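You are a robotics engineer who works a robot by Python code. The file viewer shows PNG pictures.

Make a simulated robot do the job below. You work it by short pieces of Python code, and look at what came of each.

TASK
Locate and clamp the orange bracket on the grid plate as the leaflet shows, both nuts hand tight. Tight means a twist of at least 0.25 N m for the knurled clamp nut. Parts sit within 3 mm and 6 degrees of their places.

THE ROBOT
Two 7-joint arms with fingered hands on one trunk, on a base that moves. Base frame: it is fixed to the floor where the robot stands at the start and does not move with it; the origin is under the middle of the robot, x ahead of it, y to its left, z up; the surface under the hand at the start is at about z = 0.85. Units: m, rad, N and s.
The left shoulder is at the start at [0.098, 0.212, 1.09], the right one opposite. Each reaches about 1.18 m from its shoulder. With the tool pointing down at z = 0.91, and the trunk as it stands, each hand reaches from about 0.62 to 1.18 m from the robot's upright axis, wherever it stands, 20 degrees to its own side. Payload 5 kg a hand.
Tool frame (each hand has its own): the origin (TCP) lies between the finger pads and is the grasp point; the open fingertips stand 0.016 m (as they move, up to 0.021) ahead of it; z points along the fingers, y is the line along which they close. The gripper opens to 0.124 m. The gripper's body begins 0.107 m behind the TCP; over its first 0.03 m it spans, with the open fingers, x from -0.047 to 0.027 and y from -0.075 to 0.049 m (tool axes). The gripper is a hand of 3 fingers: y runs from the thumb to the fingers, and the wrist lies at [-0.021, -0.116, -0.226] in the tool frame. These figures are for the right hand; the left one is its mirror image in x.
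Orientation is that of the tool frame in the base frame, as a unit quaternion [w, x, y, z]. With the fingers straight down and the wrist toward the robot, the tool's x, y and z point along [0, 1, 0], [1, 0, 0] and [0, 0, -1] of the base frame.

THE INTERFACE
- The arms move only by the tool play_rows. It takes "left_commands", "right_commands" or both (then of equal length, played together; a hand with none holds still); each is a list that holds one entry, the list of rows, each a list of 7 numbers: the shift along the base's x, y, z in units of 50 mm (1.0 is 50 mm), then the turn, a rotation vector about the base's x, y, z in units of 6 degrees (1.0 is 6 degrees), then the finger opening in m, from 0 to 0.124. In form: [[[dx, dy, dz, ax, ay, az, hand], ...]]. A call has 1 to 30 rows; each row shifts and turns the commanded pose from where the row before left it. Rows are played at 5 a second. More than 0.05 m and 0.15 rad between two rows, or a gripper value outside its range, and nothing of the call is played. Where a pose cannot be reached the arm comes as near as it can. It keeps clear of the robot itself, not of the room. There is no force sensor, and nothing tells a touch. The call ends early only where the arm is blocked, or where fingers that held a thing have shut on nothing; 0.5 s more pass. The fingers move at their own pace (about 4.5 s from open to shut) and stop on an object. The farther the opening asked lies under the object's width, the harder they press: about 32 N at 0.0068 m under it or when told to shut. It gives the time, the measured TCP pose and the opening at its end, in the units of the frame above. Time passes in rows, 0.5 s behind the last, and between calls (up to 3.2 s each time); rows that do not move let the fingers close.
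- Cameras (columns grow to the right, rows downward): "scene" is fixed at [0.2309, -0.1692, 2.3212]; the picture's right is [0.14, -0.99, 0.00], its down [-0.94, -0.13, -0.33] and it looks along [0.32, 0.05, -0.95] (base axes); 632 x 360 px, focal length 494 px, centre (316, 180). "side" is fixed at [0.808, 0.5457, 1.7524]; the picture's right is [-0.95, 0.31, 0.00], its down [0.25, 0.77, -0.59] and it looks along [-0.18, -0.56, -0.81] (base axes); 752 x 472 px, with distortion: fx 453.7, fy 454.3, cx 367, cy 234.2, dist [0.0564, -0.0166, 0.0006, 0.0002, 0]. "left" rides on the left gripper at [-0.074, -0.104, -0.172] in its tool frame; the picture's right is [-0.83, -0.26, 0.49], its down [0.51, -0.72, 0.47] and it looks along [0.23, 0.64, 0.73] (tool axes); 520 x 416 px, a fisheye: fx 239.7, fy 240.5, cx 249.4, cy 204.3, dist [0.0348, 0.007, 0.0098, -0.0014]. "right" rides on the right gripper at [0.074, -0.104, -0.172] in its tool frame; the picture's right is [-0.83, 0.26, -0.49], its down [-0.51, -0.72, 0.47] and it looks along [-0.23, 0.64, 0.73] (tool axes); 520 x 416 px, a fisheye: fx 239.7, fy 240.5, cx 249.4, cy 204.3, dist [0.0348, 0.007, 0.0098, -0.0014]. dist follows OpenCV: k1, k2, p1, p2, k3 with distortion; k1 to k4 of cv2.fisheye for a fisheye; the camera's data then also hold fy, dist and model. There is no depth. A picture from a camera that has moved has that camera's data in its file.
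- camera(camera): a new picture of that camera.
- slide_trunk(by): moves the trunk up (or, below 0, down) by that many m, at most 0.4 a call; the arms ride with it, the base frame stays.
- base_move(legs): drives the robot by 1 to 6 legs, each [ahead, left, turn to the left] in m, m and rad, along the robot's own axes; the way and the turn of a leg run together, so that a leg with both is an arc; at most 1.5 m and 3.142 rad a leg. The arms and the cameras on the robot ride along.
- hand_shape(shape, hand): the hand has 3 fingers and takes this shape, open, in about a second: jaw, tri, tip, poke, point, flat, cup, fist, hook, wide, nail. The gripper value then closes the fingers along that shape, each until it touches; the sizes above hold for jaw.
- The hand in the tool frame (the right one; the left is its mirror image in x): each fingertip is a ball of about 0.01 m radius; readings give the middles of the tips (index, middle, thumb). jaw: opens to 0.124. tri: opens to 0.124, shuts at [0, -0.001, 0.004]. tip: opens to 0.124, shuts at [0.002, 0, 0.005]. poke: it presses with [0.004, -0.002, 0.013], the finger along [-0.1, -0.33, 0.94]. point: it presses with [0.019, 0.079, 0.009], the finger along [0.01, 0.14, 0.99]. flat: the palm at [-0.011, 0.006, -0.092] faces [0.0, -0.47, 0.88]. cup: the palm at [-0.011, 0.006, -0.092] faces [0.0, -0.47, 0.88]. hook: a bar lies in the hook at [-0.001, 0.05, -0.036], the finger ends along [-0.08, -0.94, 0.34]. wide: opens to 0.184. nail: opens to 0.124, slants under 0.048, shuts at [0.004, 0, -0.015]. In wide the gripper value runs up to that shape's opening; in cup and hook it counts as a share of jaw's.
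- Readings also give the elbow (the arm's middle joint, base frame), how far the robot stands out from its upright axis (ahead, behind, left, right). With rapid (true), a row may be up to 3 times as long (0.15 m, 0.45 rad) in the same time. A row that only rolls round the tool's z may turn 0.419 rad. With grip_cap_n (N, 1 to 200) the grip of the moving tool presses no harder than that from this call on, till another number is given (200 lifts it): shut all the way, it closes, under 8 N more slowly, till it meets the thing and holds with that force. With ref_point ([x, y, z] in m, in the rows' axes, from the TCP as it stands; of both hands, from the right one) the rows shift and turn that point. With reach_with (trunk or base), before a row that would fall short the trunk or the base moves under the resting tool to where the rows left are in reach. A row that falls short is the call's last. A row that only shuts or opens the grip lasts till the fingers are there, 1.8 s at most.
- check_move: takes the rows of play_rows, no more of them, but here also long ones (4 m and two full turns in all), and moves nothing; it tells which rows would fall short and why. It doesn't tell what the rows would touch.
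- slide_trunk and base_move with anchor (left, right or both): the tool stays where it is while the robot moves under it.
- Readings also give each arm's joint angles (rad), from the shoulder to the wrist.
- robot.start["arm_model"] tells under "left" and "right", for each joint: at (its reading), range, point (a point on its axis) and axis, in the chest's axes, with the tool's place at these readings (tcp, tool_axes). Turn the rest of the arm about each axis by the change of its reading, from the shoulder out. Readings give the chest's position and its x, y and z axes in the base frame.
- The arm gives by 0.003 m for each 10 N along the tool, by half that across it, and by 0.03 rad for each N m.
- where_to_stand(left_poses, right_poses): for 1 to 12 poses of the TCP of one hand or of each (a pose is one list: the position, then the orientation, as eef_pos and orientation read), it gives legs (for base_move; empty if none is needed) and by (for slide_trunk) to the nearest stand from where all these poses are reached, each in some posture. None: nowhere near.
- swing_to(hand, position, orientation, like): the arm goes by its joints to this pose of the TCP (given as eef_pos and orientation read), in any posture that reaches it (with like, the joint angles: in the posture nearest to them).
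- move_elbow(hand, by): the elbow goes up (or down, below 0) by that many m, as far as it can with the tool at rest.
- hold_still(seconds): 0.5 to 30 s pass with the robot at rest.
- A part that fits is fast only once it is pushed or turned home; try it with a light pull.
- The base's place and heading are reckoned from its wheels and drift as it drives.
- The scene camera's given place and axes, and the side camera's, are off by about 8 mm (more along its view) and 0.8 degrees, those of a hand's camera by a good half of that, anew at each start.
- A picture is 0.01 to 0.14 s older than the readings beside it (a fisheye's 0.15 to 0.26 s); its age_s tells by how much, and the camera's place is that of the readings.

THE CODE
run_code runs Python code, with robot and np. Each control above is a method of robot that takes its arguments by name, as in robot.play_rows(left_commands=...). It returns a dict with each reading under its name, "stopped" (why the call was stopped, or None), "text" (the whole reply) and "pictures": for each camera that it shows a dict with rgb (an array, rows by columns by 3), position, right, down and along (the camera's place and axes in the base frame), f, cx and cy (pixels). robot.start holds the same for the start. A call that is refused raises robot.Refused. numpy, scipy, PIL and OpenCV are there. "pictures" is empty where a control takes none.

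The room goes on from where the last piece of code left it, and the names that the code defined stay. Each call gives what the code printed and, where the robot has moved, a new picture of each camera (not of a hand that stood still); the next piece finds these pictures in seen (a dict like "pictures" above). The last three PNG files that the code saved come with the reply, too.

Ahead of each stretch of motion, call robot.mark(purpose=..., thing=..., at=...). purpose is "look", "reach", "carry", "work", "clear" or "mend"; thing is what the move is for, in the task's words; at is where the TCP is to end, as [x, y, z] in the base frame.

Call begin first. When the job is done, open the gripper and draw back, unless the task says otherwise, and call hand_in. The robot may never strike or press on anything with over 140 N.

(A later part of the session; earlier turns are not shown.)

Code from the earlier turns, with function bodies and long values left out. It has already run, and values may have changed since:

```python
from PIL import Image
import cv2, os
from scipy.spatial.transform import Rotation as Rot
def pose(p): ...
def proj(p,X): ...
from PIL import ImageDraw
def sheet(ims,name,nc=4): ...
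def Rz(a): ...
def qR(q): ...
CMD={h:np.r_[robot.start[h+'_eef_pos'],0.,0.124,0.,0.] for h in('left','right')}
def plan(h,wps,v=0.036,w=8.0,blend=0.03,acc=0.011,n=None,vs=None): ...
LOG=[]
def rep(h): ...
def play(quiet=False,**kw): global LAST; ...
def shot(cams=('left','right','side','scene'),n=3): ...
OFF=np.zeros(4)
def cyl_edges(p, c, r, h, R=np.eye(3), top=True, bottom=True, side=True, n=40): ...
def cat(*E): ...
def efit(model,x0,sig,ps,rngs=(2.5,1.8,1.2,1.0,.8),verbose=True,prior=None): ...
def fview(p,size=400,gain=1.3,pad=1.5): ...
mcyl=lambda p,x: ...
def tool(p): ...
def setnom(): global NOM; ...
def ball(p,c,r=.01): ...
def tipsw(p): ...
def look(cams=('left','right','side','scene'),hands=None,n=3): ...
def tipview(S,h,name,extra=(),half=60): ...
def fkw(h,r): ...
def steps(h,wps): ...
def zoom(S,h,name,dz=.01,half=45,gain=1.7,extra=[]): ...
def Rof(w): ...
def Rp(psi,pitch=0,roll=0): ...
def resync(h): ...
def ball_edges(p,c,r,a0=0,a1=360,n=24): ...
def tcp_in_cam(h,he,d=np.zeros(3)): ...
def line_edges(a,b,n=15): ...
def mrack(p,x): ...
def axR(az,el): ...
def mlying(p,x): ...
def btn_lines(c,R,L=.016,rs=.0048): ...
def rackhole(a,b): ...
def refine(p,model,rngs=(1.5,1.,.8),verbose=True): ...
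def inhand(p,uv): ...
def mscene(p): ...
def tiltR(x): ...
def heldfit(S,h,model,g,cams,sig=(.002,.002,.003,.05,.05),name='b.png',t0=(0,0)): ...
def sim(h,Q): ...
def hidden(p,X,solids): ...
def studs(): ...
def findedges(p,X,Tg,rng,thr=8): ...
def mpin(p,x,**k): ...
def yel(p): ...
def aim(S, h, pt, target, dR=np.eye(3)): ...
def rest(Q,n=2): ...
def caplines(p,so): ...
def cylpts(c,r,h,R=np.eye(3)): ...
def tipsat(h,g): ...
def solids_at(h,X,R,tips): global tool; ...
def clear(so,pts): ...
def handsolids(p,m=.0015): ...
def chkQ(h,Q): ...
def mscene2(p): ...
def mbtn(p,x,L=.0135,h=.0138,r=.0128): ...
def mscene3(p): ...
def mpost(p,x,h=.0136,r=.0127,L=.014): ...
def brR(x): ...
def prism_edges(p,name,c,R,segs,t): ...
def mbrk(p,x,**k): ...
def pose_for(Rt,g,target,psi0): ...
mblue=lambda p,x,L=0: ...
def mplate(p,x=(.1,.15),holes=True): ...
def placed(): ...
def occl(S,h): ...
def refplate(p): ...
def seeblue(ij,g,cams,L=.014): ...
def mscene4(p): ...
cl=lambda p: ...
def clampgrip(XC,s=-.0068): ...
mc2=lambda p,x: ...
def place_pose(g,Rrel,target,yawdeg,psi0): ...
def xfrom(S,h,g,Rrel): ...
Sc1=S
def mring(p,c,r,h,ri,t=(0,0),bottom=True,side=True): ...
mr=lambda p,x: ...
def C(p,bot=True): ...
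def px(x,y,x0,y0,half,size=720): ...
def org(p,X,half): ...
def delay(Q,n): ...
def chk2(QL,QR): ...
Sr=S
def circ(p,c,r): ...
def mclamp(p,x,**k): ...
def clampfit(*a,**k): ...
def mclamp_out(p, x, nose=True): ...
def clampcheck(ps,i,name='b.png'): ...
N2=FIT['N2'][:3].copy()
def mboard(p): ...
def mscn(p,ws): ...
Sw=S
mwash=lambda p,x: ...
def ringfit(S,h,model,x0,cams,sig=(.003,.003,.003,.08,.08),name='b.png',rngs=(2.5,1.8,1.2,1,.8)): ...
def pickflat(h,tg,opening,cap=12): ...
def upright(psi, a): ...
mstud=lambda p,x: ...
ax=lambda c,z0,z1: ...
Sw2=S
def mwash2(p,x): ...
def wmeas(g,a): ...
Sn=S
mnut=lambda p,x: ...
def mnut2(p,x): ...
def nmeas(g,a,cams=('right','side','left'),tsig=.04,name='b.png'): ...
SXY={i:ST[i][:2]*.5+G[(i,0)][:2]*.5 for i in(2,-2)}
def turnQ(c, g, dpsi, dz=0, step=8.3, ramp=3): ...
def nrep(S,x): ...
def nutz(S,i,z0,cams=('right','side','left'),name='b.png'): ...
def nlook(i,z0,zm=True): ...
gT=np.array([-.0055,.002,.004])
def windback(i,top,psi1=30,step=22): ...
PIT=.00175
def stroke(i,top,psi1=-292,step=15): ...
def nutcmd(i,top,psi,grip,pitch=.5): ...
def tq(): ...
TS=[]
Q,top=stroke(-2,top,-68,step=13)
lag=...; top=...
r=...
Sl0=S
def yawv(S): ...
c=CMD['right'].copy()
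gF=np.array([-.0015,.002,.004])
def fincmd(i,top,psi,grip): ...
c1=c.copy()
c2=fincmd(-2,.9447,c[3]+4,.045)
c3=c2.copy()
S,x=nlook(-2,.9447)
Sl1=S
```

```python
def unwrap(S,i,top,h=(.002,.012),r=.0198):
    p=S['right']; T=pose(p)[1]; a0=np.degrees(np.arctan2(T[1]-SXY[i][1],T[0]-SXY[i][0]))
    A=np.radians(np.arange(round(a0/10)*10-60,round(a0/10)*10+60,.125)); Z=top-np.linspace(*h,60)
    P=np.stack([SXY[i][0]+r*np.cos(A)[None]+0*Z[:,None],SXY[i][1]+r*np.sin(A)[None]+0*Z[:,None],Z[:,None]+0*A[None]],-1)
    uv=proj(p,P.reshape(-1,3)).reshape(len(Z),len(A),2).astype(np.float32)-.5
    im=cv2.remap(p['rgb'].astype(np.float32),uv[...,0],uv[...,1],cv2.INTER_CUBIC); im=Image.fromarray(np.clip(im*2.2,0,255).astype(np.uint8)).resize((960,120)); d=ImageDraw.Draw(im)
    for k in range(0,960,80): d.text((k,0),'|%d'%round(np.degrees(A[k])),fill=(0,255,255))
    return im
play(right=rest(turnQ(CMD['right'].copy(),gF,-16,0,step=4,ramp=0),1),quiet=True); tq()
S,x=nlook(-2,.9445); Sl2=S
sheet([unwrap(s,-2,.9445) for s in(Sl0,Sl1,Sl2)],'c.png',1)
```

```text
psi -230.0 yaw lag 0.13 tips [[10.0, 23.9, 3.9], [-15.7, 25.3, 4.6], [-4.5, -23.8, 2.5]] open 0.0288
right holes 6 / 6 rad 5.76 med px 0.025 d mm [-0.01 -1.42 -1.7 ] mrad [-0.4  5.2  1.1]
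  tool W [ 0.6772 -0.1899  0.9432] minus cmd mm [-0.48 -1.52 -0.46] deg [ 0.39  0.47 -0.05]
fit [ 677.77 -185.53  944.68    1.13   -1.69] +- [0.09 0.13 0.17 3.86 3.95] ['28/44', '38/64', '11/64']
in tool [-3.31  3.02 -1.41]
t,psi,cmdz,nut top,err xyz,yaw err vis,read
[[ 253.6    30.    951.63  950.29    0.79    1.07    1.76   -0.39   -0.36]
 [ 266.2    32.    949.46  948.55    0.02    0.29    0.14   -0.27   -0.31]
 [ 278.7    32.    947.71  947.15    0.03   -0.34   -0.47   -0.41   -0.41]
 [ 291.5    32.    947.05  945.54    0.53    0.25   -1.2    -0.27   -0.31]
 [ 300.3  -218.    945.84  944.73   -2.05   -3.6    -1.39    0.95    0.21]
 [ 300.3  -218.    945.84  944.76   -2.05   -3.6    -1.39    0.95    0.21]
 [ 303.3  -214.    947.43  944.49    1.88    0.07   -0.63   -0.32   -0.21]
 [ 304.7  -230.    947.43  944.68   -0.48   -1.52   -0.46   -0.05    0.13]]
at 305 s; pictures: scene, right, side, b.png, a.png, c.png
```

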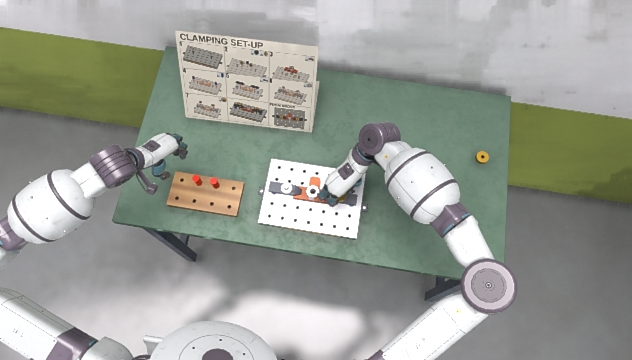

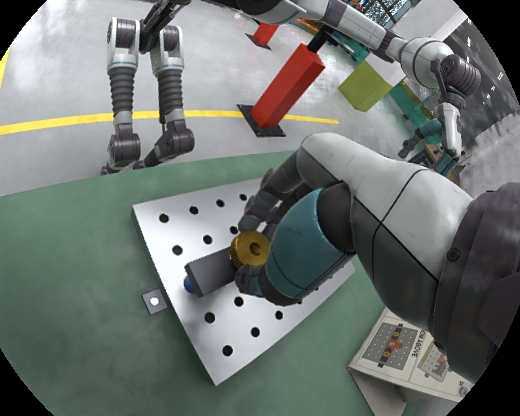

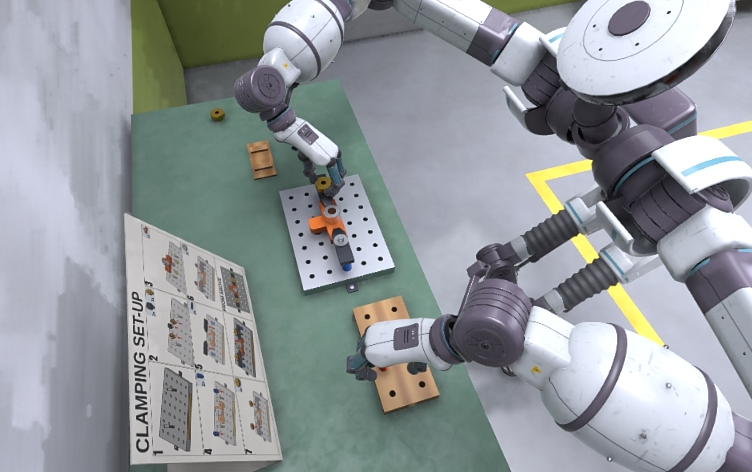

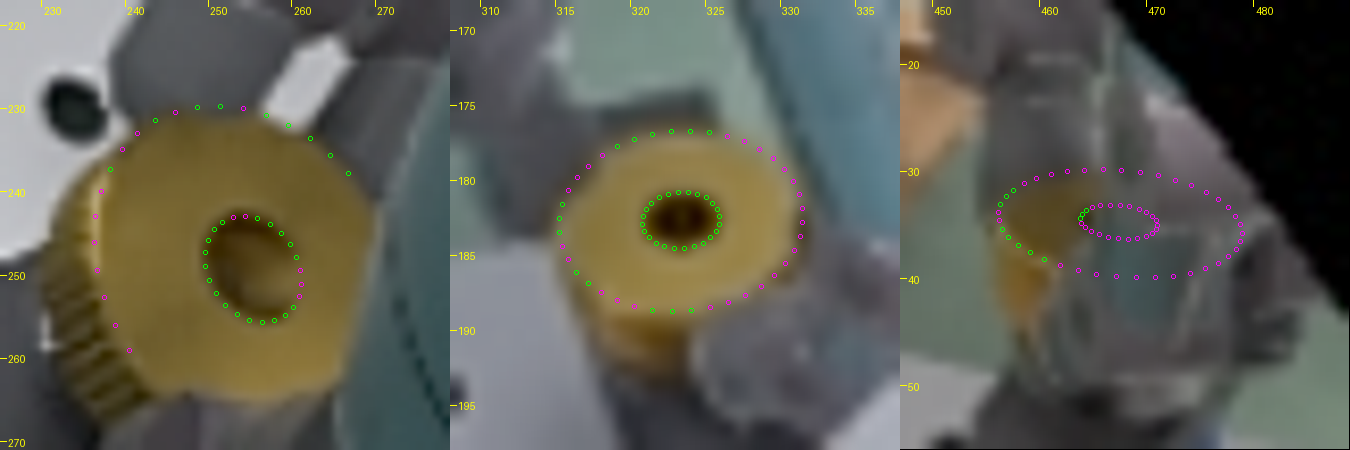

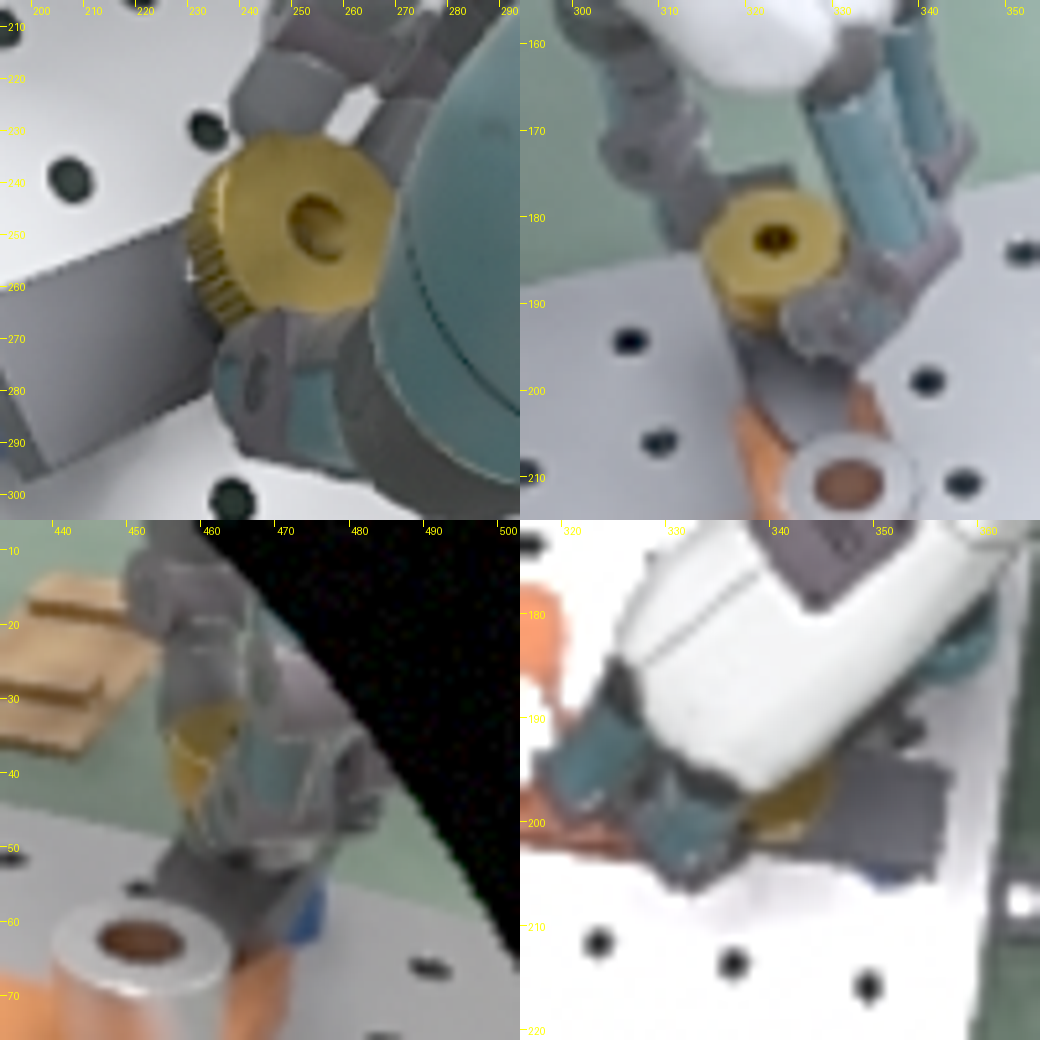

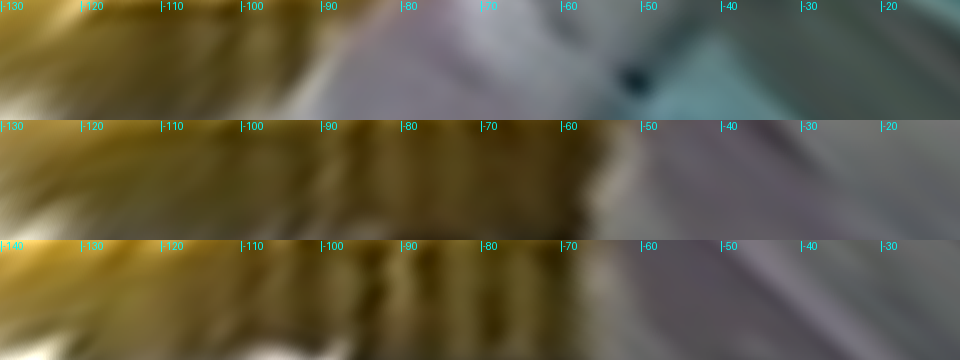

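```python
play(right=rest(turnQ(CMD['right'].copy(),gF,-14,0,step=3.5,ramp=0),1),quiet=True); tq()
S,x=nlook(-2,.9445); Sl3=S
sheet([unwrap(s,-2,.9445) for s in(Sl1,Sl2,Sl3)],'c.png',1)
```

```text
psi -244.0 yaw lag 0.82 tips [[10.6, 22.7, 4.1], [-14.9, 26.2, 5.1], [-3.4, -24.4, 3.2]] open 0.0292
right holes 9 / 9 rad 5.69 med px 0.048 d mm [ 4.96 -1.53 -3.16] mrad [ 22.  -15.6 -41.1]
  tool W [ 0.6752 -0.1901  0.9431] minus cmd mm [-1.84 -1.76 -0.63] deg [ 0.37 -0.14  3.65]
fit [ 677.7  -185.34  944.73   -0.09    0.02] +- [0.1  0.12 0.17 3.9  3.97] ['25/44', '38/64', '10/64']
in tool [-4.57  2.95 -1.61]
t,psi,cmdz,nut top,err xyz,yaw err vis,read
[[ 266.2    32.    949.46  948.55    0.02    0.29    0.14   -0.27   -0.31]
 [ 278.7    32.    947.71  947.15    0.03   -0.34   -0.47   -0.41   -0.41]
 [ 291.5    32.    947.05  945.54    0.53    0.25   -1.2    -0.27   -0.31]
 [ 300.3  -218.    945.84  944.73   -2.05   -3.6    -1.39    0.95    0.21]
 [ 300.3  -218.    945.84  944.76   -2.05   -3.6    -1.39    0.95    0.21]
 [ 303.3  -214.    947.43  944.49    1.88    0.07   -0.63   -0.32   -0.21]
 [ 304.7  -230.    947.43  944.68   -0.48   -1.52   -0.46   -0.05    0.13]
 [ 305.8  -244.    947.43  944.73   -1.84   -1.76   -0.63    3.65    0.82]]
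at 306 s; pictures: scene, right, side, b.png, a.png, c.png
```

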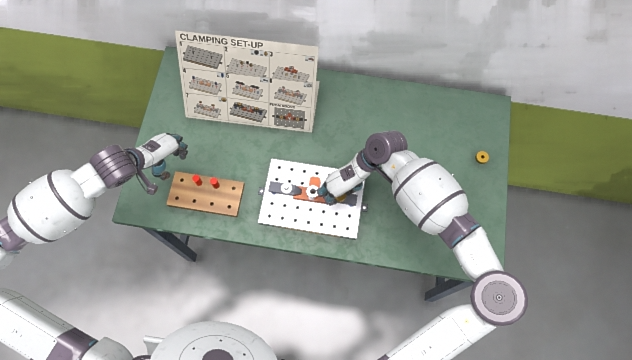

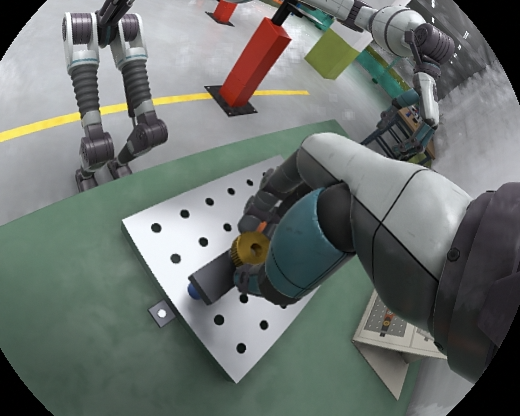

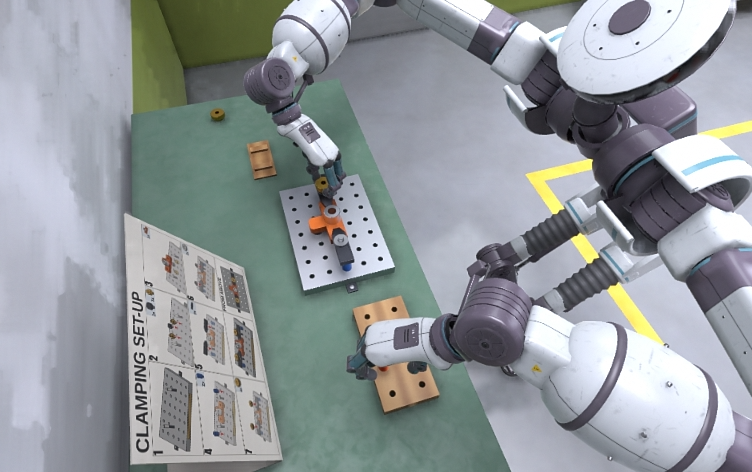

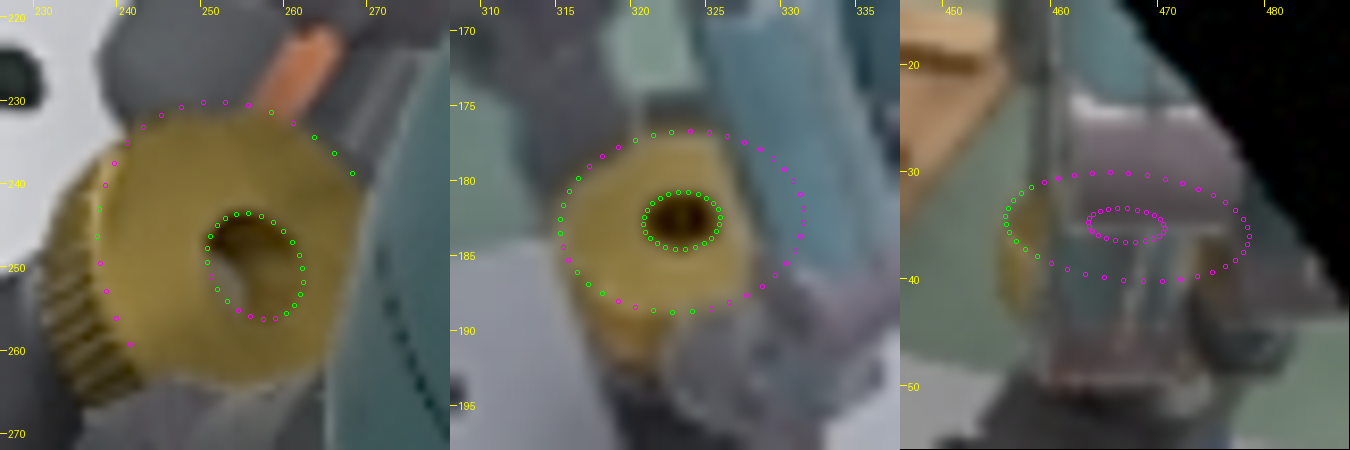

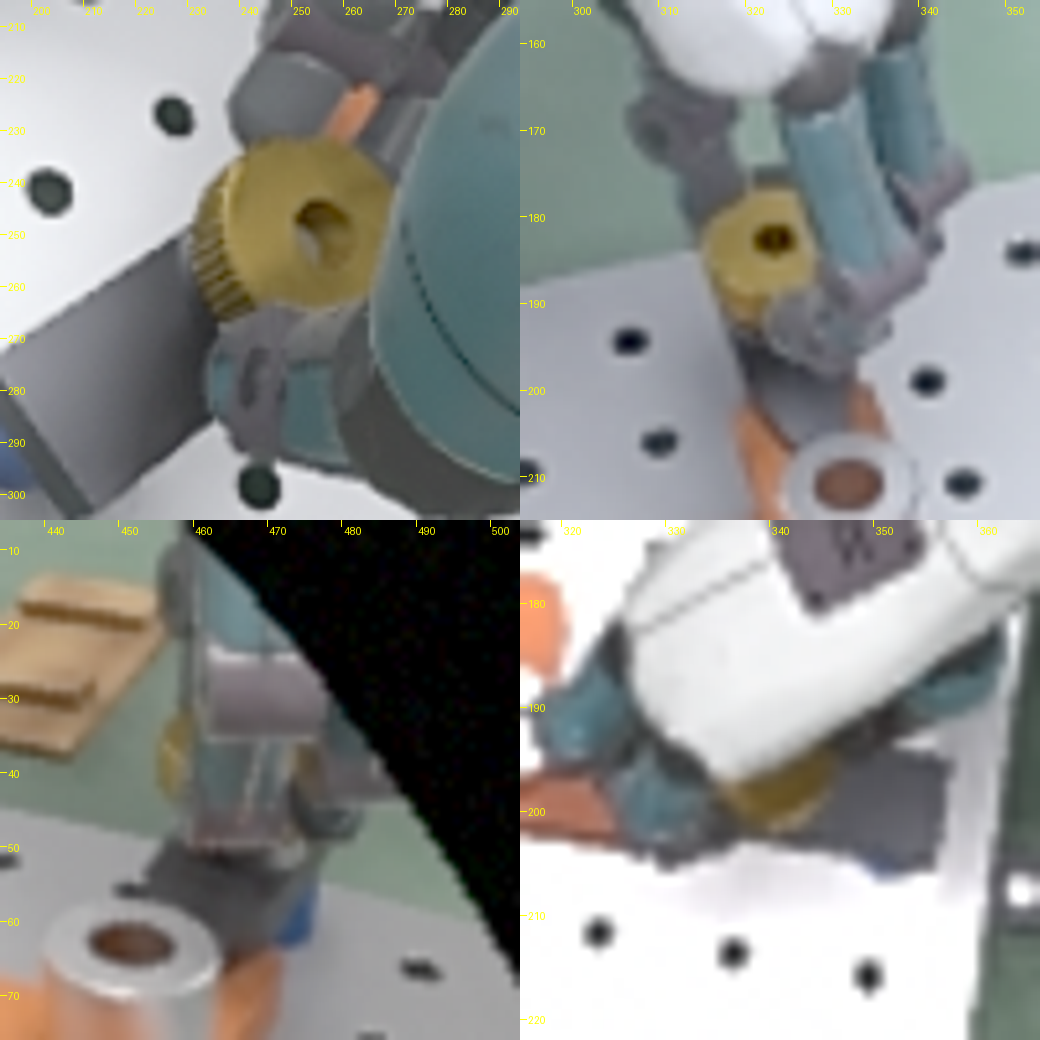

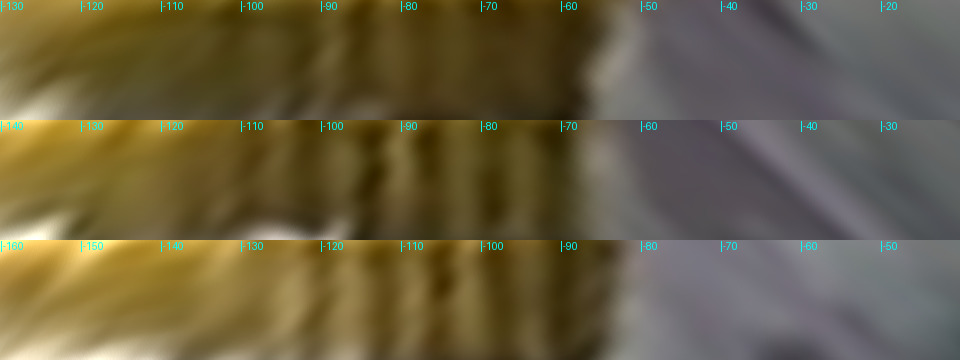

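```python
LAST=robot.hold_still(seconds=0.5); tq(); rep('right')
S,x=nlook(-2,.9445); Sl4=S
def ribs(S,i,top,r=.0198):
    p=S['right']; T=pose(p)[1]; a0=np.degrees(np.arctan2(T[1]-SXY[i][1],T[0]-SXY[i][0])); A=np.arange(a0-24,a0+14,.25); Z=top-np.linspace(.003,.011,17)
    P=np.stack([SXY[i][0]+r*np.cos(np.radians(A))[None]+0*Z[:,None],SXY[i][1]+r*np.sin(np.radians(A))[None]+0*Z[:,None],Z[:,None]+0*A[None]],-1)
    uv=proj(p,P.reshape(-1,3)).reshape(len(Z),len(A),2).astype(np.float32)-.5
    v=np.log(cv2.remap(p['rgb'][...,:2].mean(2).astype(np.float32),uv[...,0],uv[...,1],cv2.INTER_CUBIC).mean(0)); v-=np.polyval(np.polyfit(A-a0,v,3),A-a0); v*=np.hanning(len(v))
    o={n:(v*np.exp(1j*n*np.radians(A))).sum() for n in(48,52,54,56,60)}; print({n:(round(abs(c),2),round(np.degrees(np.angle(c))/n%(360/n),2)) for n,c in o.items()})
for s in(Sl1,Sl2,Sl3,Sl4): ribs(s,-2,.9446)
sheet([unwrap(s,-2,.9445) for s in(Sl1,Sl2,Sl3,Sl4)],'c.png',1)
```

```text
psi -244.0 yaw lag 1.07 tips [[10.1, 24.0, 4.8], [-14.9, 26.2, 5.1], [-2.3, -24.2, 2.3]] open 0.029
right cmd [   0.6774   -0.1886    0.9474 -244.        0.        0.5       0.    ] err mm [-2.  -1.4 -1.7] deg [0.15 0.27 1.07] open 0.029 
  tips [[0.0101, 0.024, 0.0048], [-0.0149, 0.0262, 0.0051], [-0.0023, -0.0242, 0.0023]] q [ 2.64  0.88 -2.01  1.7  -0.65  1.3   1.72] elbow [0.4051, -0.561, 1.2154] chest [0.0813, -0.0004, 1.1024]
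right holes 10 / 10 rad 5.73 med px 0.042 d mm [-0.42 -0.95 -2.96] mrad [ 1.2  3.5 -0.4]
  tool W [ 0.6751 -0.1903  0.943 ] minus cmd mm [-1.93 -1.94 -0.69] deg [0.4  0.27 0.88]
fit [ 677.96 -185.22  944.55   -0.93    0.71] +- [0.1  0.13 0.18 3.74 3.94] ['34/44', '28/64', '5/64']
in tool [-4.86  3.29 -1.5 ]
t,psi,cmdz,nut top,err xyz,yaw err vis,read
[[ 278.7    32.    947.71  947.15    0.03   -0.34   -0.47   -0.41   -0.41]
 [ 291.5    32.    947.05  945.54    0.53    0.25   -1.2    -0.27   -0.31]
 [ 300.3  -218.    945.84  944.73   -2.05   -3.6    -1.39    0.95    0.21]
 [ 300.3  -218.    945.84  944.76   -2.05   -3.6    -1.39    0.95    0.21]
 [ 303.3  -214.    947.43  944.49    1.88    0.07   -0.63   -0.32   -0.21]
 [ 304.7  -230.    947.43  944.68   -0.48   -1.52   -0.46   -0.05    0.13]
 [ 305.8  -244.    947.43  944.73   -1.84   -1.76   -0.63    3.65    0.82]
 [ 306.3  -244.    947.43  944.55   -1.93   -1.94   -0.69    0.88    1.07]]
{48: (np.float64(2.32), np.float64(2.17)), 52: (np.float64(1.29), np.float64(2.63)), 54: (np.float64(1.15), np.float64(5.98)), 56: (np.float64(1.21), np.float64(2.79)), 60: (np.float64(1.16), np.float64(3.5))}
{48: (np.float64(10.09), np.float64(0.04)), 52: (np.float64(8.85), np.float64(0.07)), 54: (np.float64(7.72), np.float64(3.41)), 56: (np.float64(6.43), np.float64(0.06)), 60: (np.float64(3.92), np.float64(5.97))}
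{48: (np.float64(8.52), np.float64(3.77)), 52: (np.float64(7.63), np.float64(2.61)), 54: (np.float64(6.72), np.float64(5.41)), 56: (np.float64(5.63), np.float64(1.57)), 60: (np.float64(3.34), np.float64(0.58))}
{48: (np.float64(9.04), np.float64(2.51)), 52: (np.float64(7.45), np.float64(1.39)), 54: (np.float64(6.17), np.float64(4.22)), 56: (np.float64(4.78), np.float64(0.39)), 60: (np.float64(2.27), np.float64(5.37))}
at 306 s; pictures: scene, side, b.png, a.png, c.png
```

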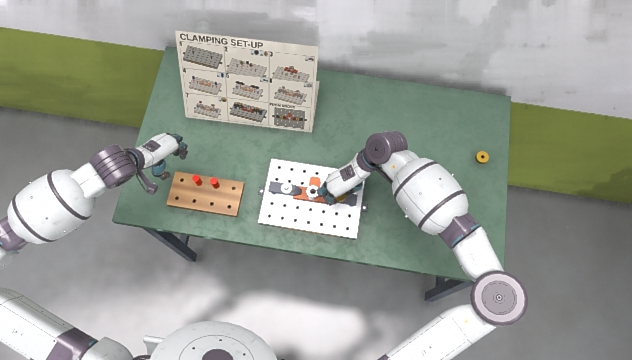

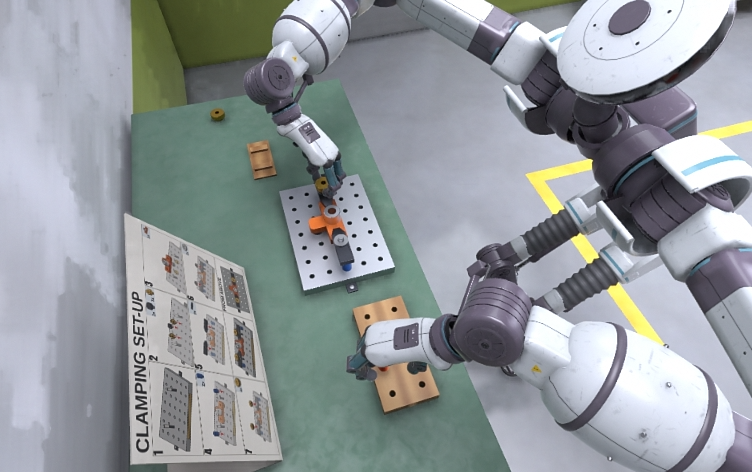

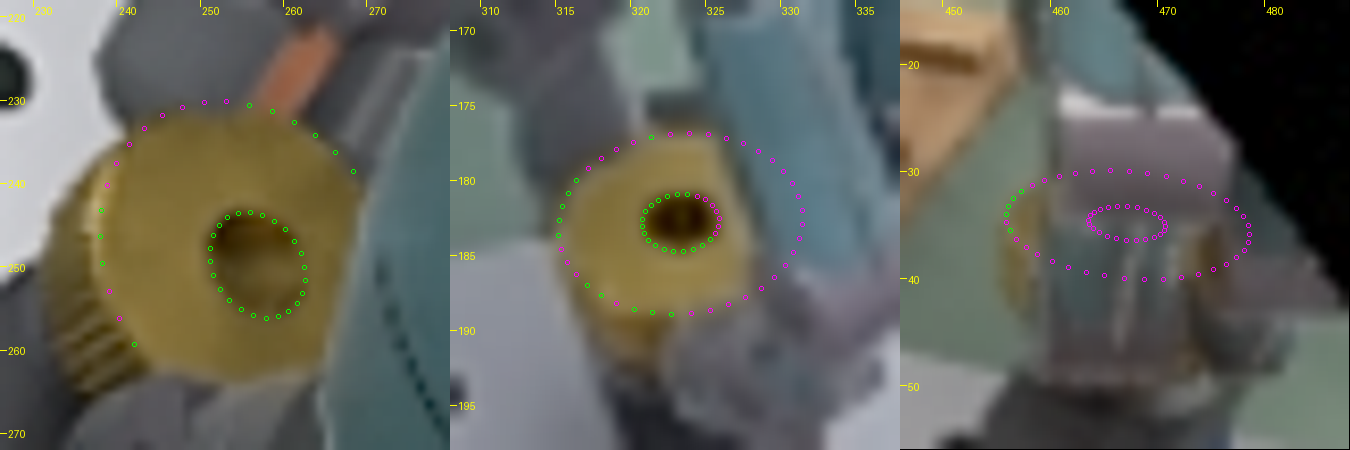

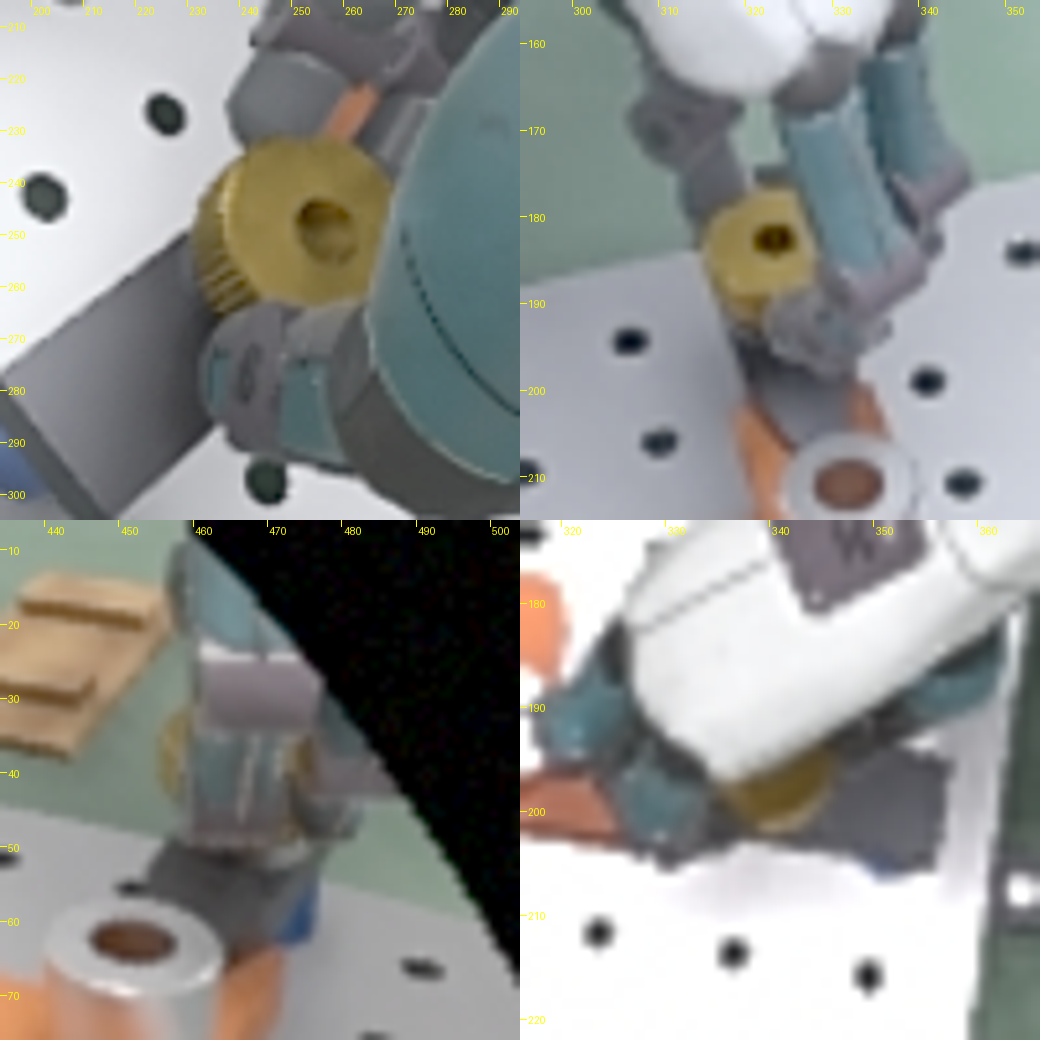

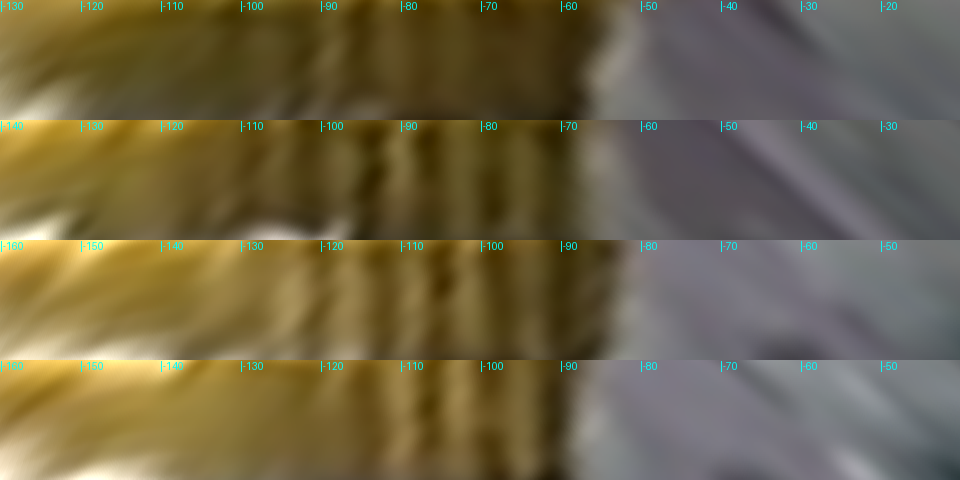

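```python
N2=efit(mnut,[*N2[:2],.868,0,0],(.004,.004,.0004,1e-3,1e-3),[cl(Sn['side']),cl(Sn['scene']),cl(Sw2['right']),cl(Sw['right']),cl(Sr['right']),cl(Sc1['left'])],rngs=(3,2.5,1.8,1.2,1))[:3]
robot.mark(purpose='clear',thing='knurled nut',at=[0.677,-0.189,1.0])
c=CMD['right'].copy(); c1=c.copy(); c1[4]=.052; CMD['right']=c1
w=pose_for(Rp(-100,.8),np.array([-.005,.0015,-.0017]),N2,-100); w[0]-=.0012; w[1]-=.0013; print(w)
Q=plan('right',[(None,None,1.0,c[3]+3),(w[0]-.01,w[1]+.02,0.965,-101,0.054,.8,0),(w[0],w[1],0.90,-100)],blend=[(.02,.05),(.06,.04)],w=8.4,v=.04)
CMD['right']=c; Q=np.vstack([c,Q]); print(len(Q))
if chkQ('right',Q):
    play(right=Q[:2],quiet=True); tq(); S=look(hands=['right']); Sl5=S; ribs(S,-2,.9446)
    robot.mark(purpose='reach',thing='second knurled nut',at=[float(v) for v in w[:3]])
    play(right=rest(Q[1:],2))
    S=look(); occl(S,'right'); zoom(S,'right','a.png',dz=.02,half=60)
    x=ringfit(S,'right',mnut,[*N2,0,0],['right'],sig=(.005,.005,.0003,1e-3,1e-3),rngs=(5,3.5,2.5,1.8,1.2,1,.8))
```

```text
fit [ 894.63 -619.89  866.68   -0.08   -0.05] +- [0.11 0.24 0.14 0.99 0.99] ['63/64', '53/64', '8/64', '58/64', '16/64', '44/64']
[np.float64(0.898879574346375), np.float64(-0.6208155961237628), np.float64(0.8687087123881801), np.float64(-100.0), None, np.float64(0.7999999999999884), np.float64(0.0)]
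25
every row is in reach
right fingertips at the last pose, as now bent (base frame): [[0.904, -0.646, 0.896], [0.879, -0.643, 0.895], [0.901, -0.597, 0.896]]
psi -244.0 yaw lag -0.12 tips [[9.3, 37.0, 5.3], [-16.2, 35.9, 4.4], [0.5, -37.0, 2.6]] open 0.0532
right holes 10 / 10 rad 5.7 med px 0.054 d mm [-2.1  -1.51 -1.14] mrad [-0.4  8.  -1.3]
  tool W [ 0.677  -0.189   0.9432] minus cmd mm [-0.06 -0.6  -0.48] deg [ 0.56 -0.12 -0.24]
{48: (np.float64(9.94), np.float64(3.1)), 52: (np.float64(8.64), np.float64(1.85)), 54: (np.float64(7.51), np.float64(4.62)), 56: (np.float64(6.23), np.float64(0.76)), 60: (np.float64(3.74), np.float64(5.73))}
Traceback (most recent call last):
  File "code131", line 10, in <module>
    play(right=rest(Q[1:],2))
    ~~~~^^^^^^^^^^^^^^^^^^^^^
  File "code8", line 40, in play
    r=robot.play_rows(**{h+'_commands':[torows(q[a:a+31])] for h,q in Qs.items()},**kw); LAST=r
Refused: row 7 steps farther than a row can; nothing moved
at 309 s; pictures: scene, right, side
```

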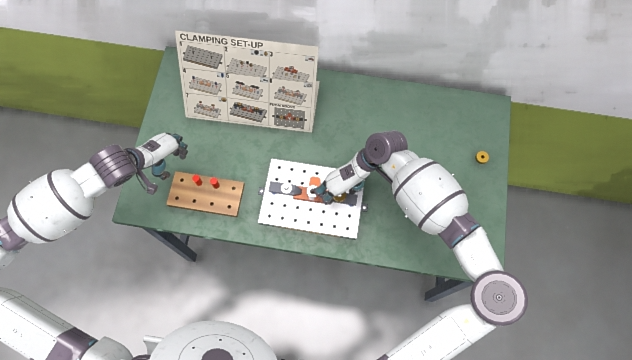

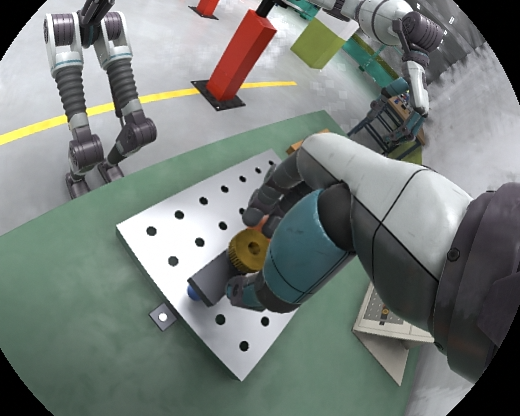

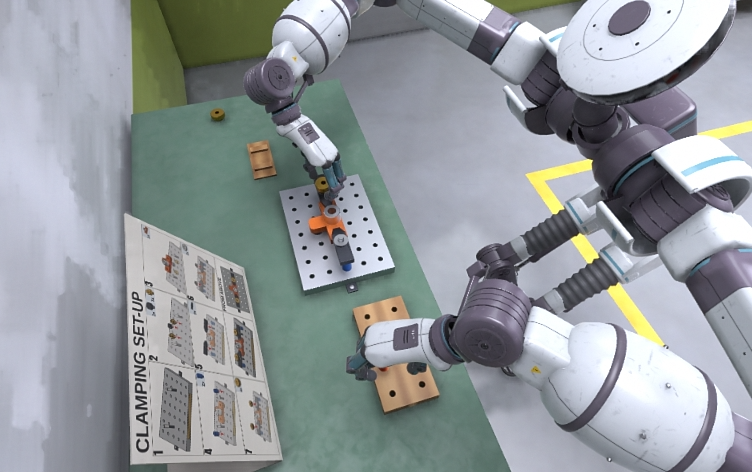

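```python
Q=plan('right',[(None,None,1.0,-241),(w[0]-.01,w[1]+.02,0.965,-101,0.054,.8,0),(w[0],w[1],0.90,-100)],blend=[(.02,.05),(.06,.04)],w=8.3)
play(right=rest(Q,2))
S=look(); occl(S,'right'); zoom(S,'right','a.png',dz=.02,half=60); Sn2=S
x=ringfit(S,'right',mnut,[*N2,0,0],['right'],sig=(.005,.005,.0003,1e-3,1e-3),rngs=(5,3.5,2.5,1.8,1.2,1,.8))
x2=ringfit(S,'right',mnut,x,['right'],sig=(.005,.005,.005,1e-3,1e-3))
```

```text
rows 27 t 314.4
right cmd [   0.8989   -0.6208    0.9    -100.        0.054     0.8       0.    ] err mm [-0.5 -1.1  0.2] deg [-0.32  0.3  -0.33] open 0.0542 
  tips [[0.0092, 0.0357, 0.0051], [-0.0163, 0.0367, 0.0049], [0.0001, -0.0374, 0.0026]] q [ 2.49  0.74 -2.14  0.94 -1.81  1.62 -1.25] elbow [0.4634, -0.5122, 1.1798] chest [0.0822, 0.0003, 1.1026]
left holes 19 / 19 rad 5.27 med px 0.041 d mm [-0.13 -1.4  -1.  ] mrad [-0.5 -0.4 -1.4]
  tool W [0.6802 0.2995 0.995 ] minus cmd mm [ 0.68 -0.66 -1.28] deg [-0.03 -0.09  0.18]
right no plate
  tool W [ 0.8989 -0.6191  0.8991] minus cmd mm [0.34 1.5  2.86] deg [-0.36  0.2  -0.5 ]
fit [ 890.26 -620.42  866.86   -0.13    0.17] +- [0.15 0.18 0.3  1.   1.  ] ['39/64']
in tool [-8.23  2.21 32.33] tilt deg [-0.01  0.01] axis in tool [-0.002  0.021 -1.   ] tips r,z [[37.3, 27.9], [34.8, 28.2], [41.1, 28.9]]
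fit [ 891.5  -618.92  869.86   -0.12    0.25] +- [0.44 0.53 1.04 1.   1.  ] ['40/64']
in tool [-7.29  0.57 29.29] tilt deg [-0.01  0.01] axis in tool [-0.002  0.021 -1.   ] tips r,z [[38.4, 24.9], [36.7, 25.2], [39.2, 25.9]]
at 314 s; pictures: scene, right, side, a.png, b.png
```

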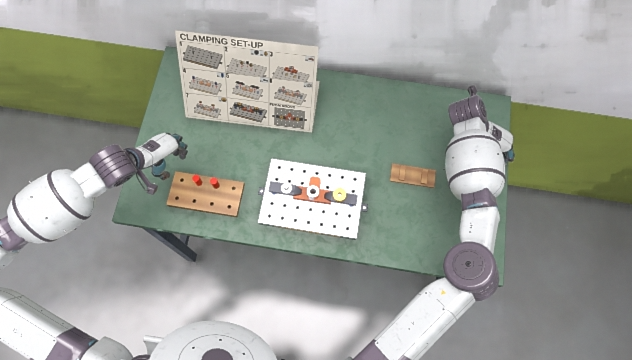

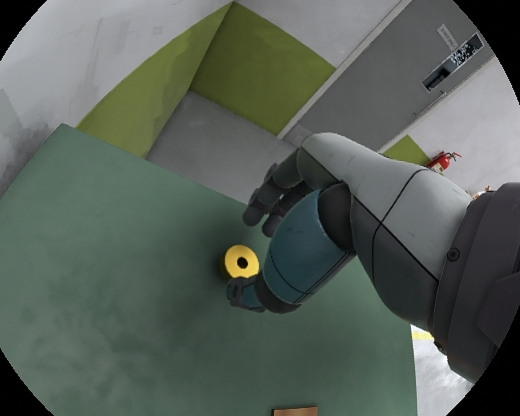

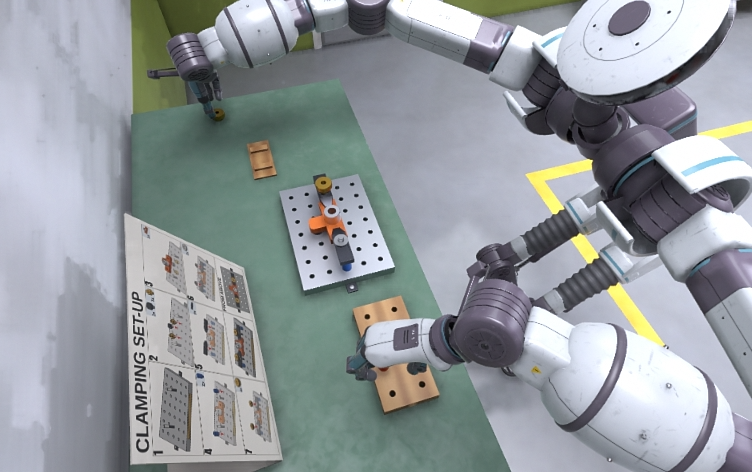

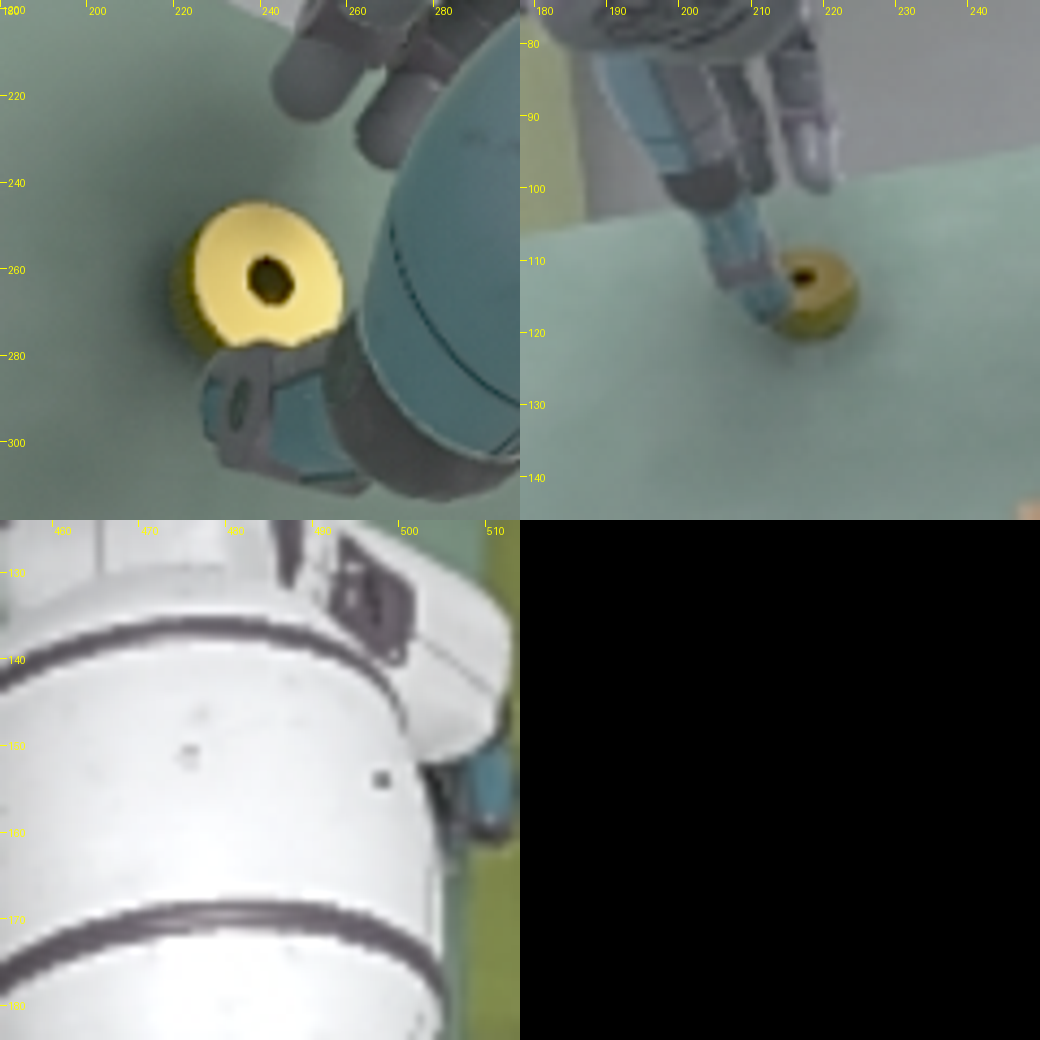

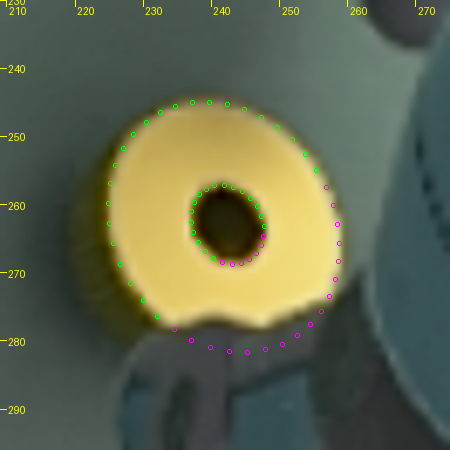

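```python
X,R=tool(S['right']); Xt=x2[:3]-R@np.array([-.0042,.0015,-.0015]); tg=CMD['right'][:3]+Xt-X; tg[2]=.8697; print(tg)
robot.mark(purpose='reach',thing='second knurled nut',at=tg.tolist())
Q=plan('right',[(tg[0],tg[1],tg[2]+.008,None,.05,1.0),(None,None,tg[2])],vs=[.014,.006],blend=.002); Qc=Q[-1].copy(); Qc[4]=0
play(right=rest(np.vstack([rest(Q,1),Qc]),2),grip_cap_n=14)
S=look(hands=['right']); occl(S,'right'); zoom(S,'right','a.png',dz=.008,half=50); X,R=tool(S['right'])
x=ringfit(S,'right',mnut2,[*(X+R@[-.005,.002,-.0018]),0,0],['right'],sig=(.003,.003,.001,.005,.005))
```

```text
[ 0.8958 -0.62    0.8697]
rows 8 t 317.3
right cmd [   0.8958   -0.62      0.8697 -100.        0.        1.        0.    ] err mm [-0.   0.3 -0.6] deg [-0.13  0.27 -0.33] open 0.0318 
  tips [[0.0075, 0.0225, 0.0045], [-0.015, 0.024, 0.0051], [-0.001, -0.0284, 0.0026]] q [ 2.46  0.75 -2.14  0.96 -1.81  1.6  -1.22] elbow [0.4566, -0.5143, 1.1662] chest [0.0823, 0.0001, 1.1026]
right no plate
  tool W [ 0.8961 -0.6188  0.8667] minus cmd mm [0.52 0.99 0.7 ] deg [-0.18  0.23 -0.55]
fit [ 891.22 -618.73  868.19    1.97    2.31] +- [0.43 0.44 0.75 4.78 4.9 ] ['41/44']
in tool [-4.78  0.9  -1.51] tilt deg [0.11 0.13] axis in tool [-0.001  0.023 -1.   ] tips r,z [[25.0, -5.5], [25.4, -6.1], [29.4, -4.8]]
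at 317 s; pictures: scene, right, side, a.png, b.png
```

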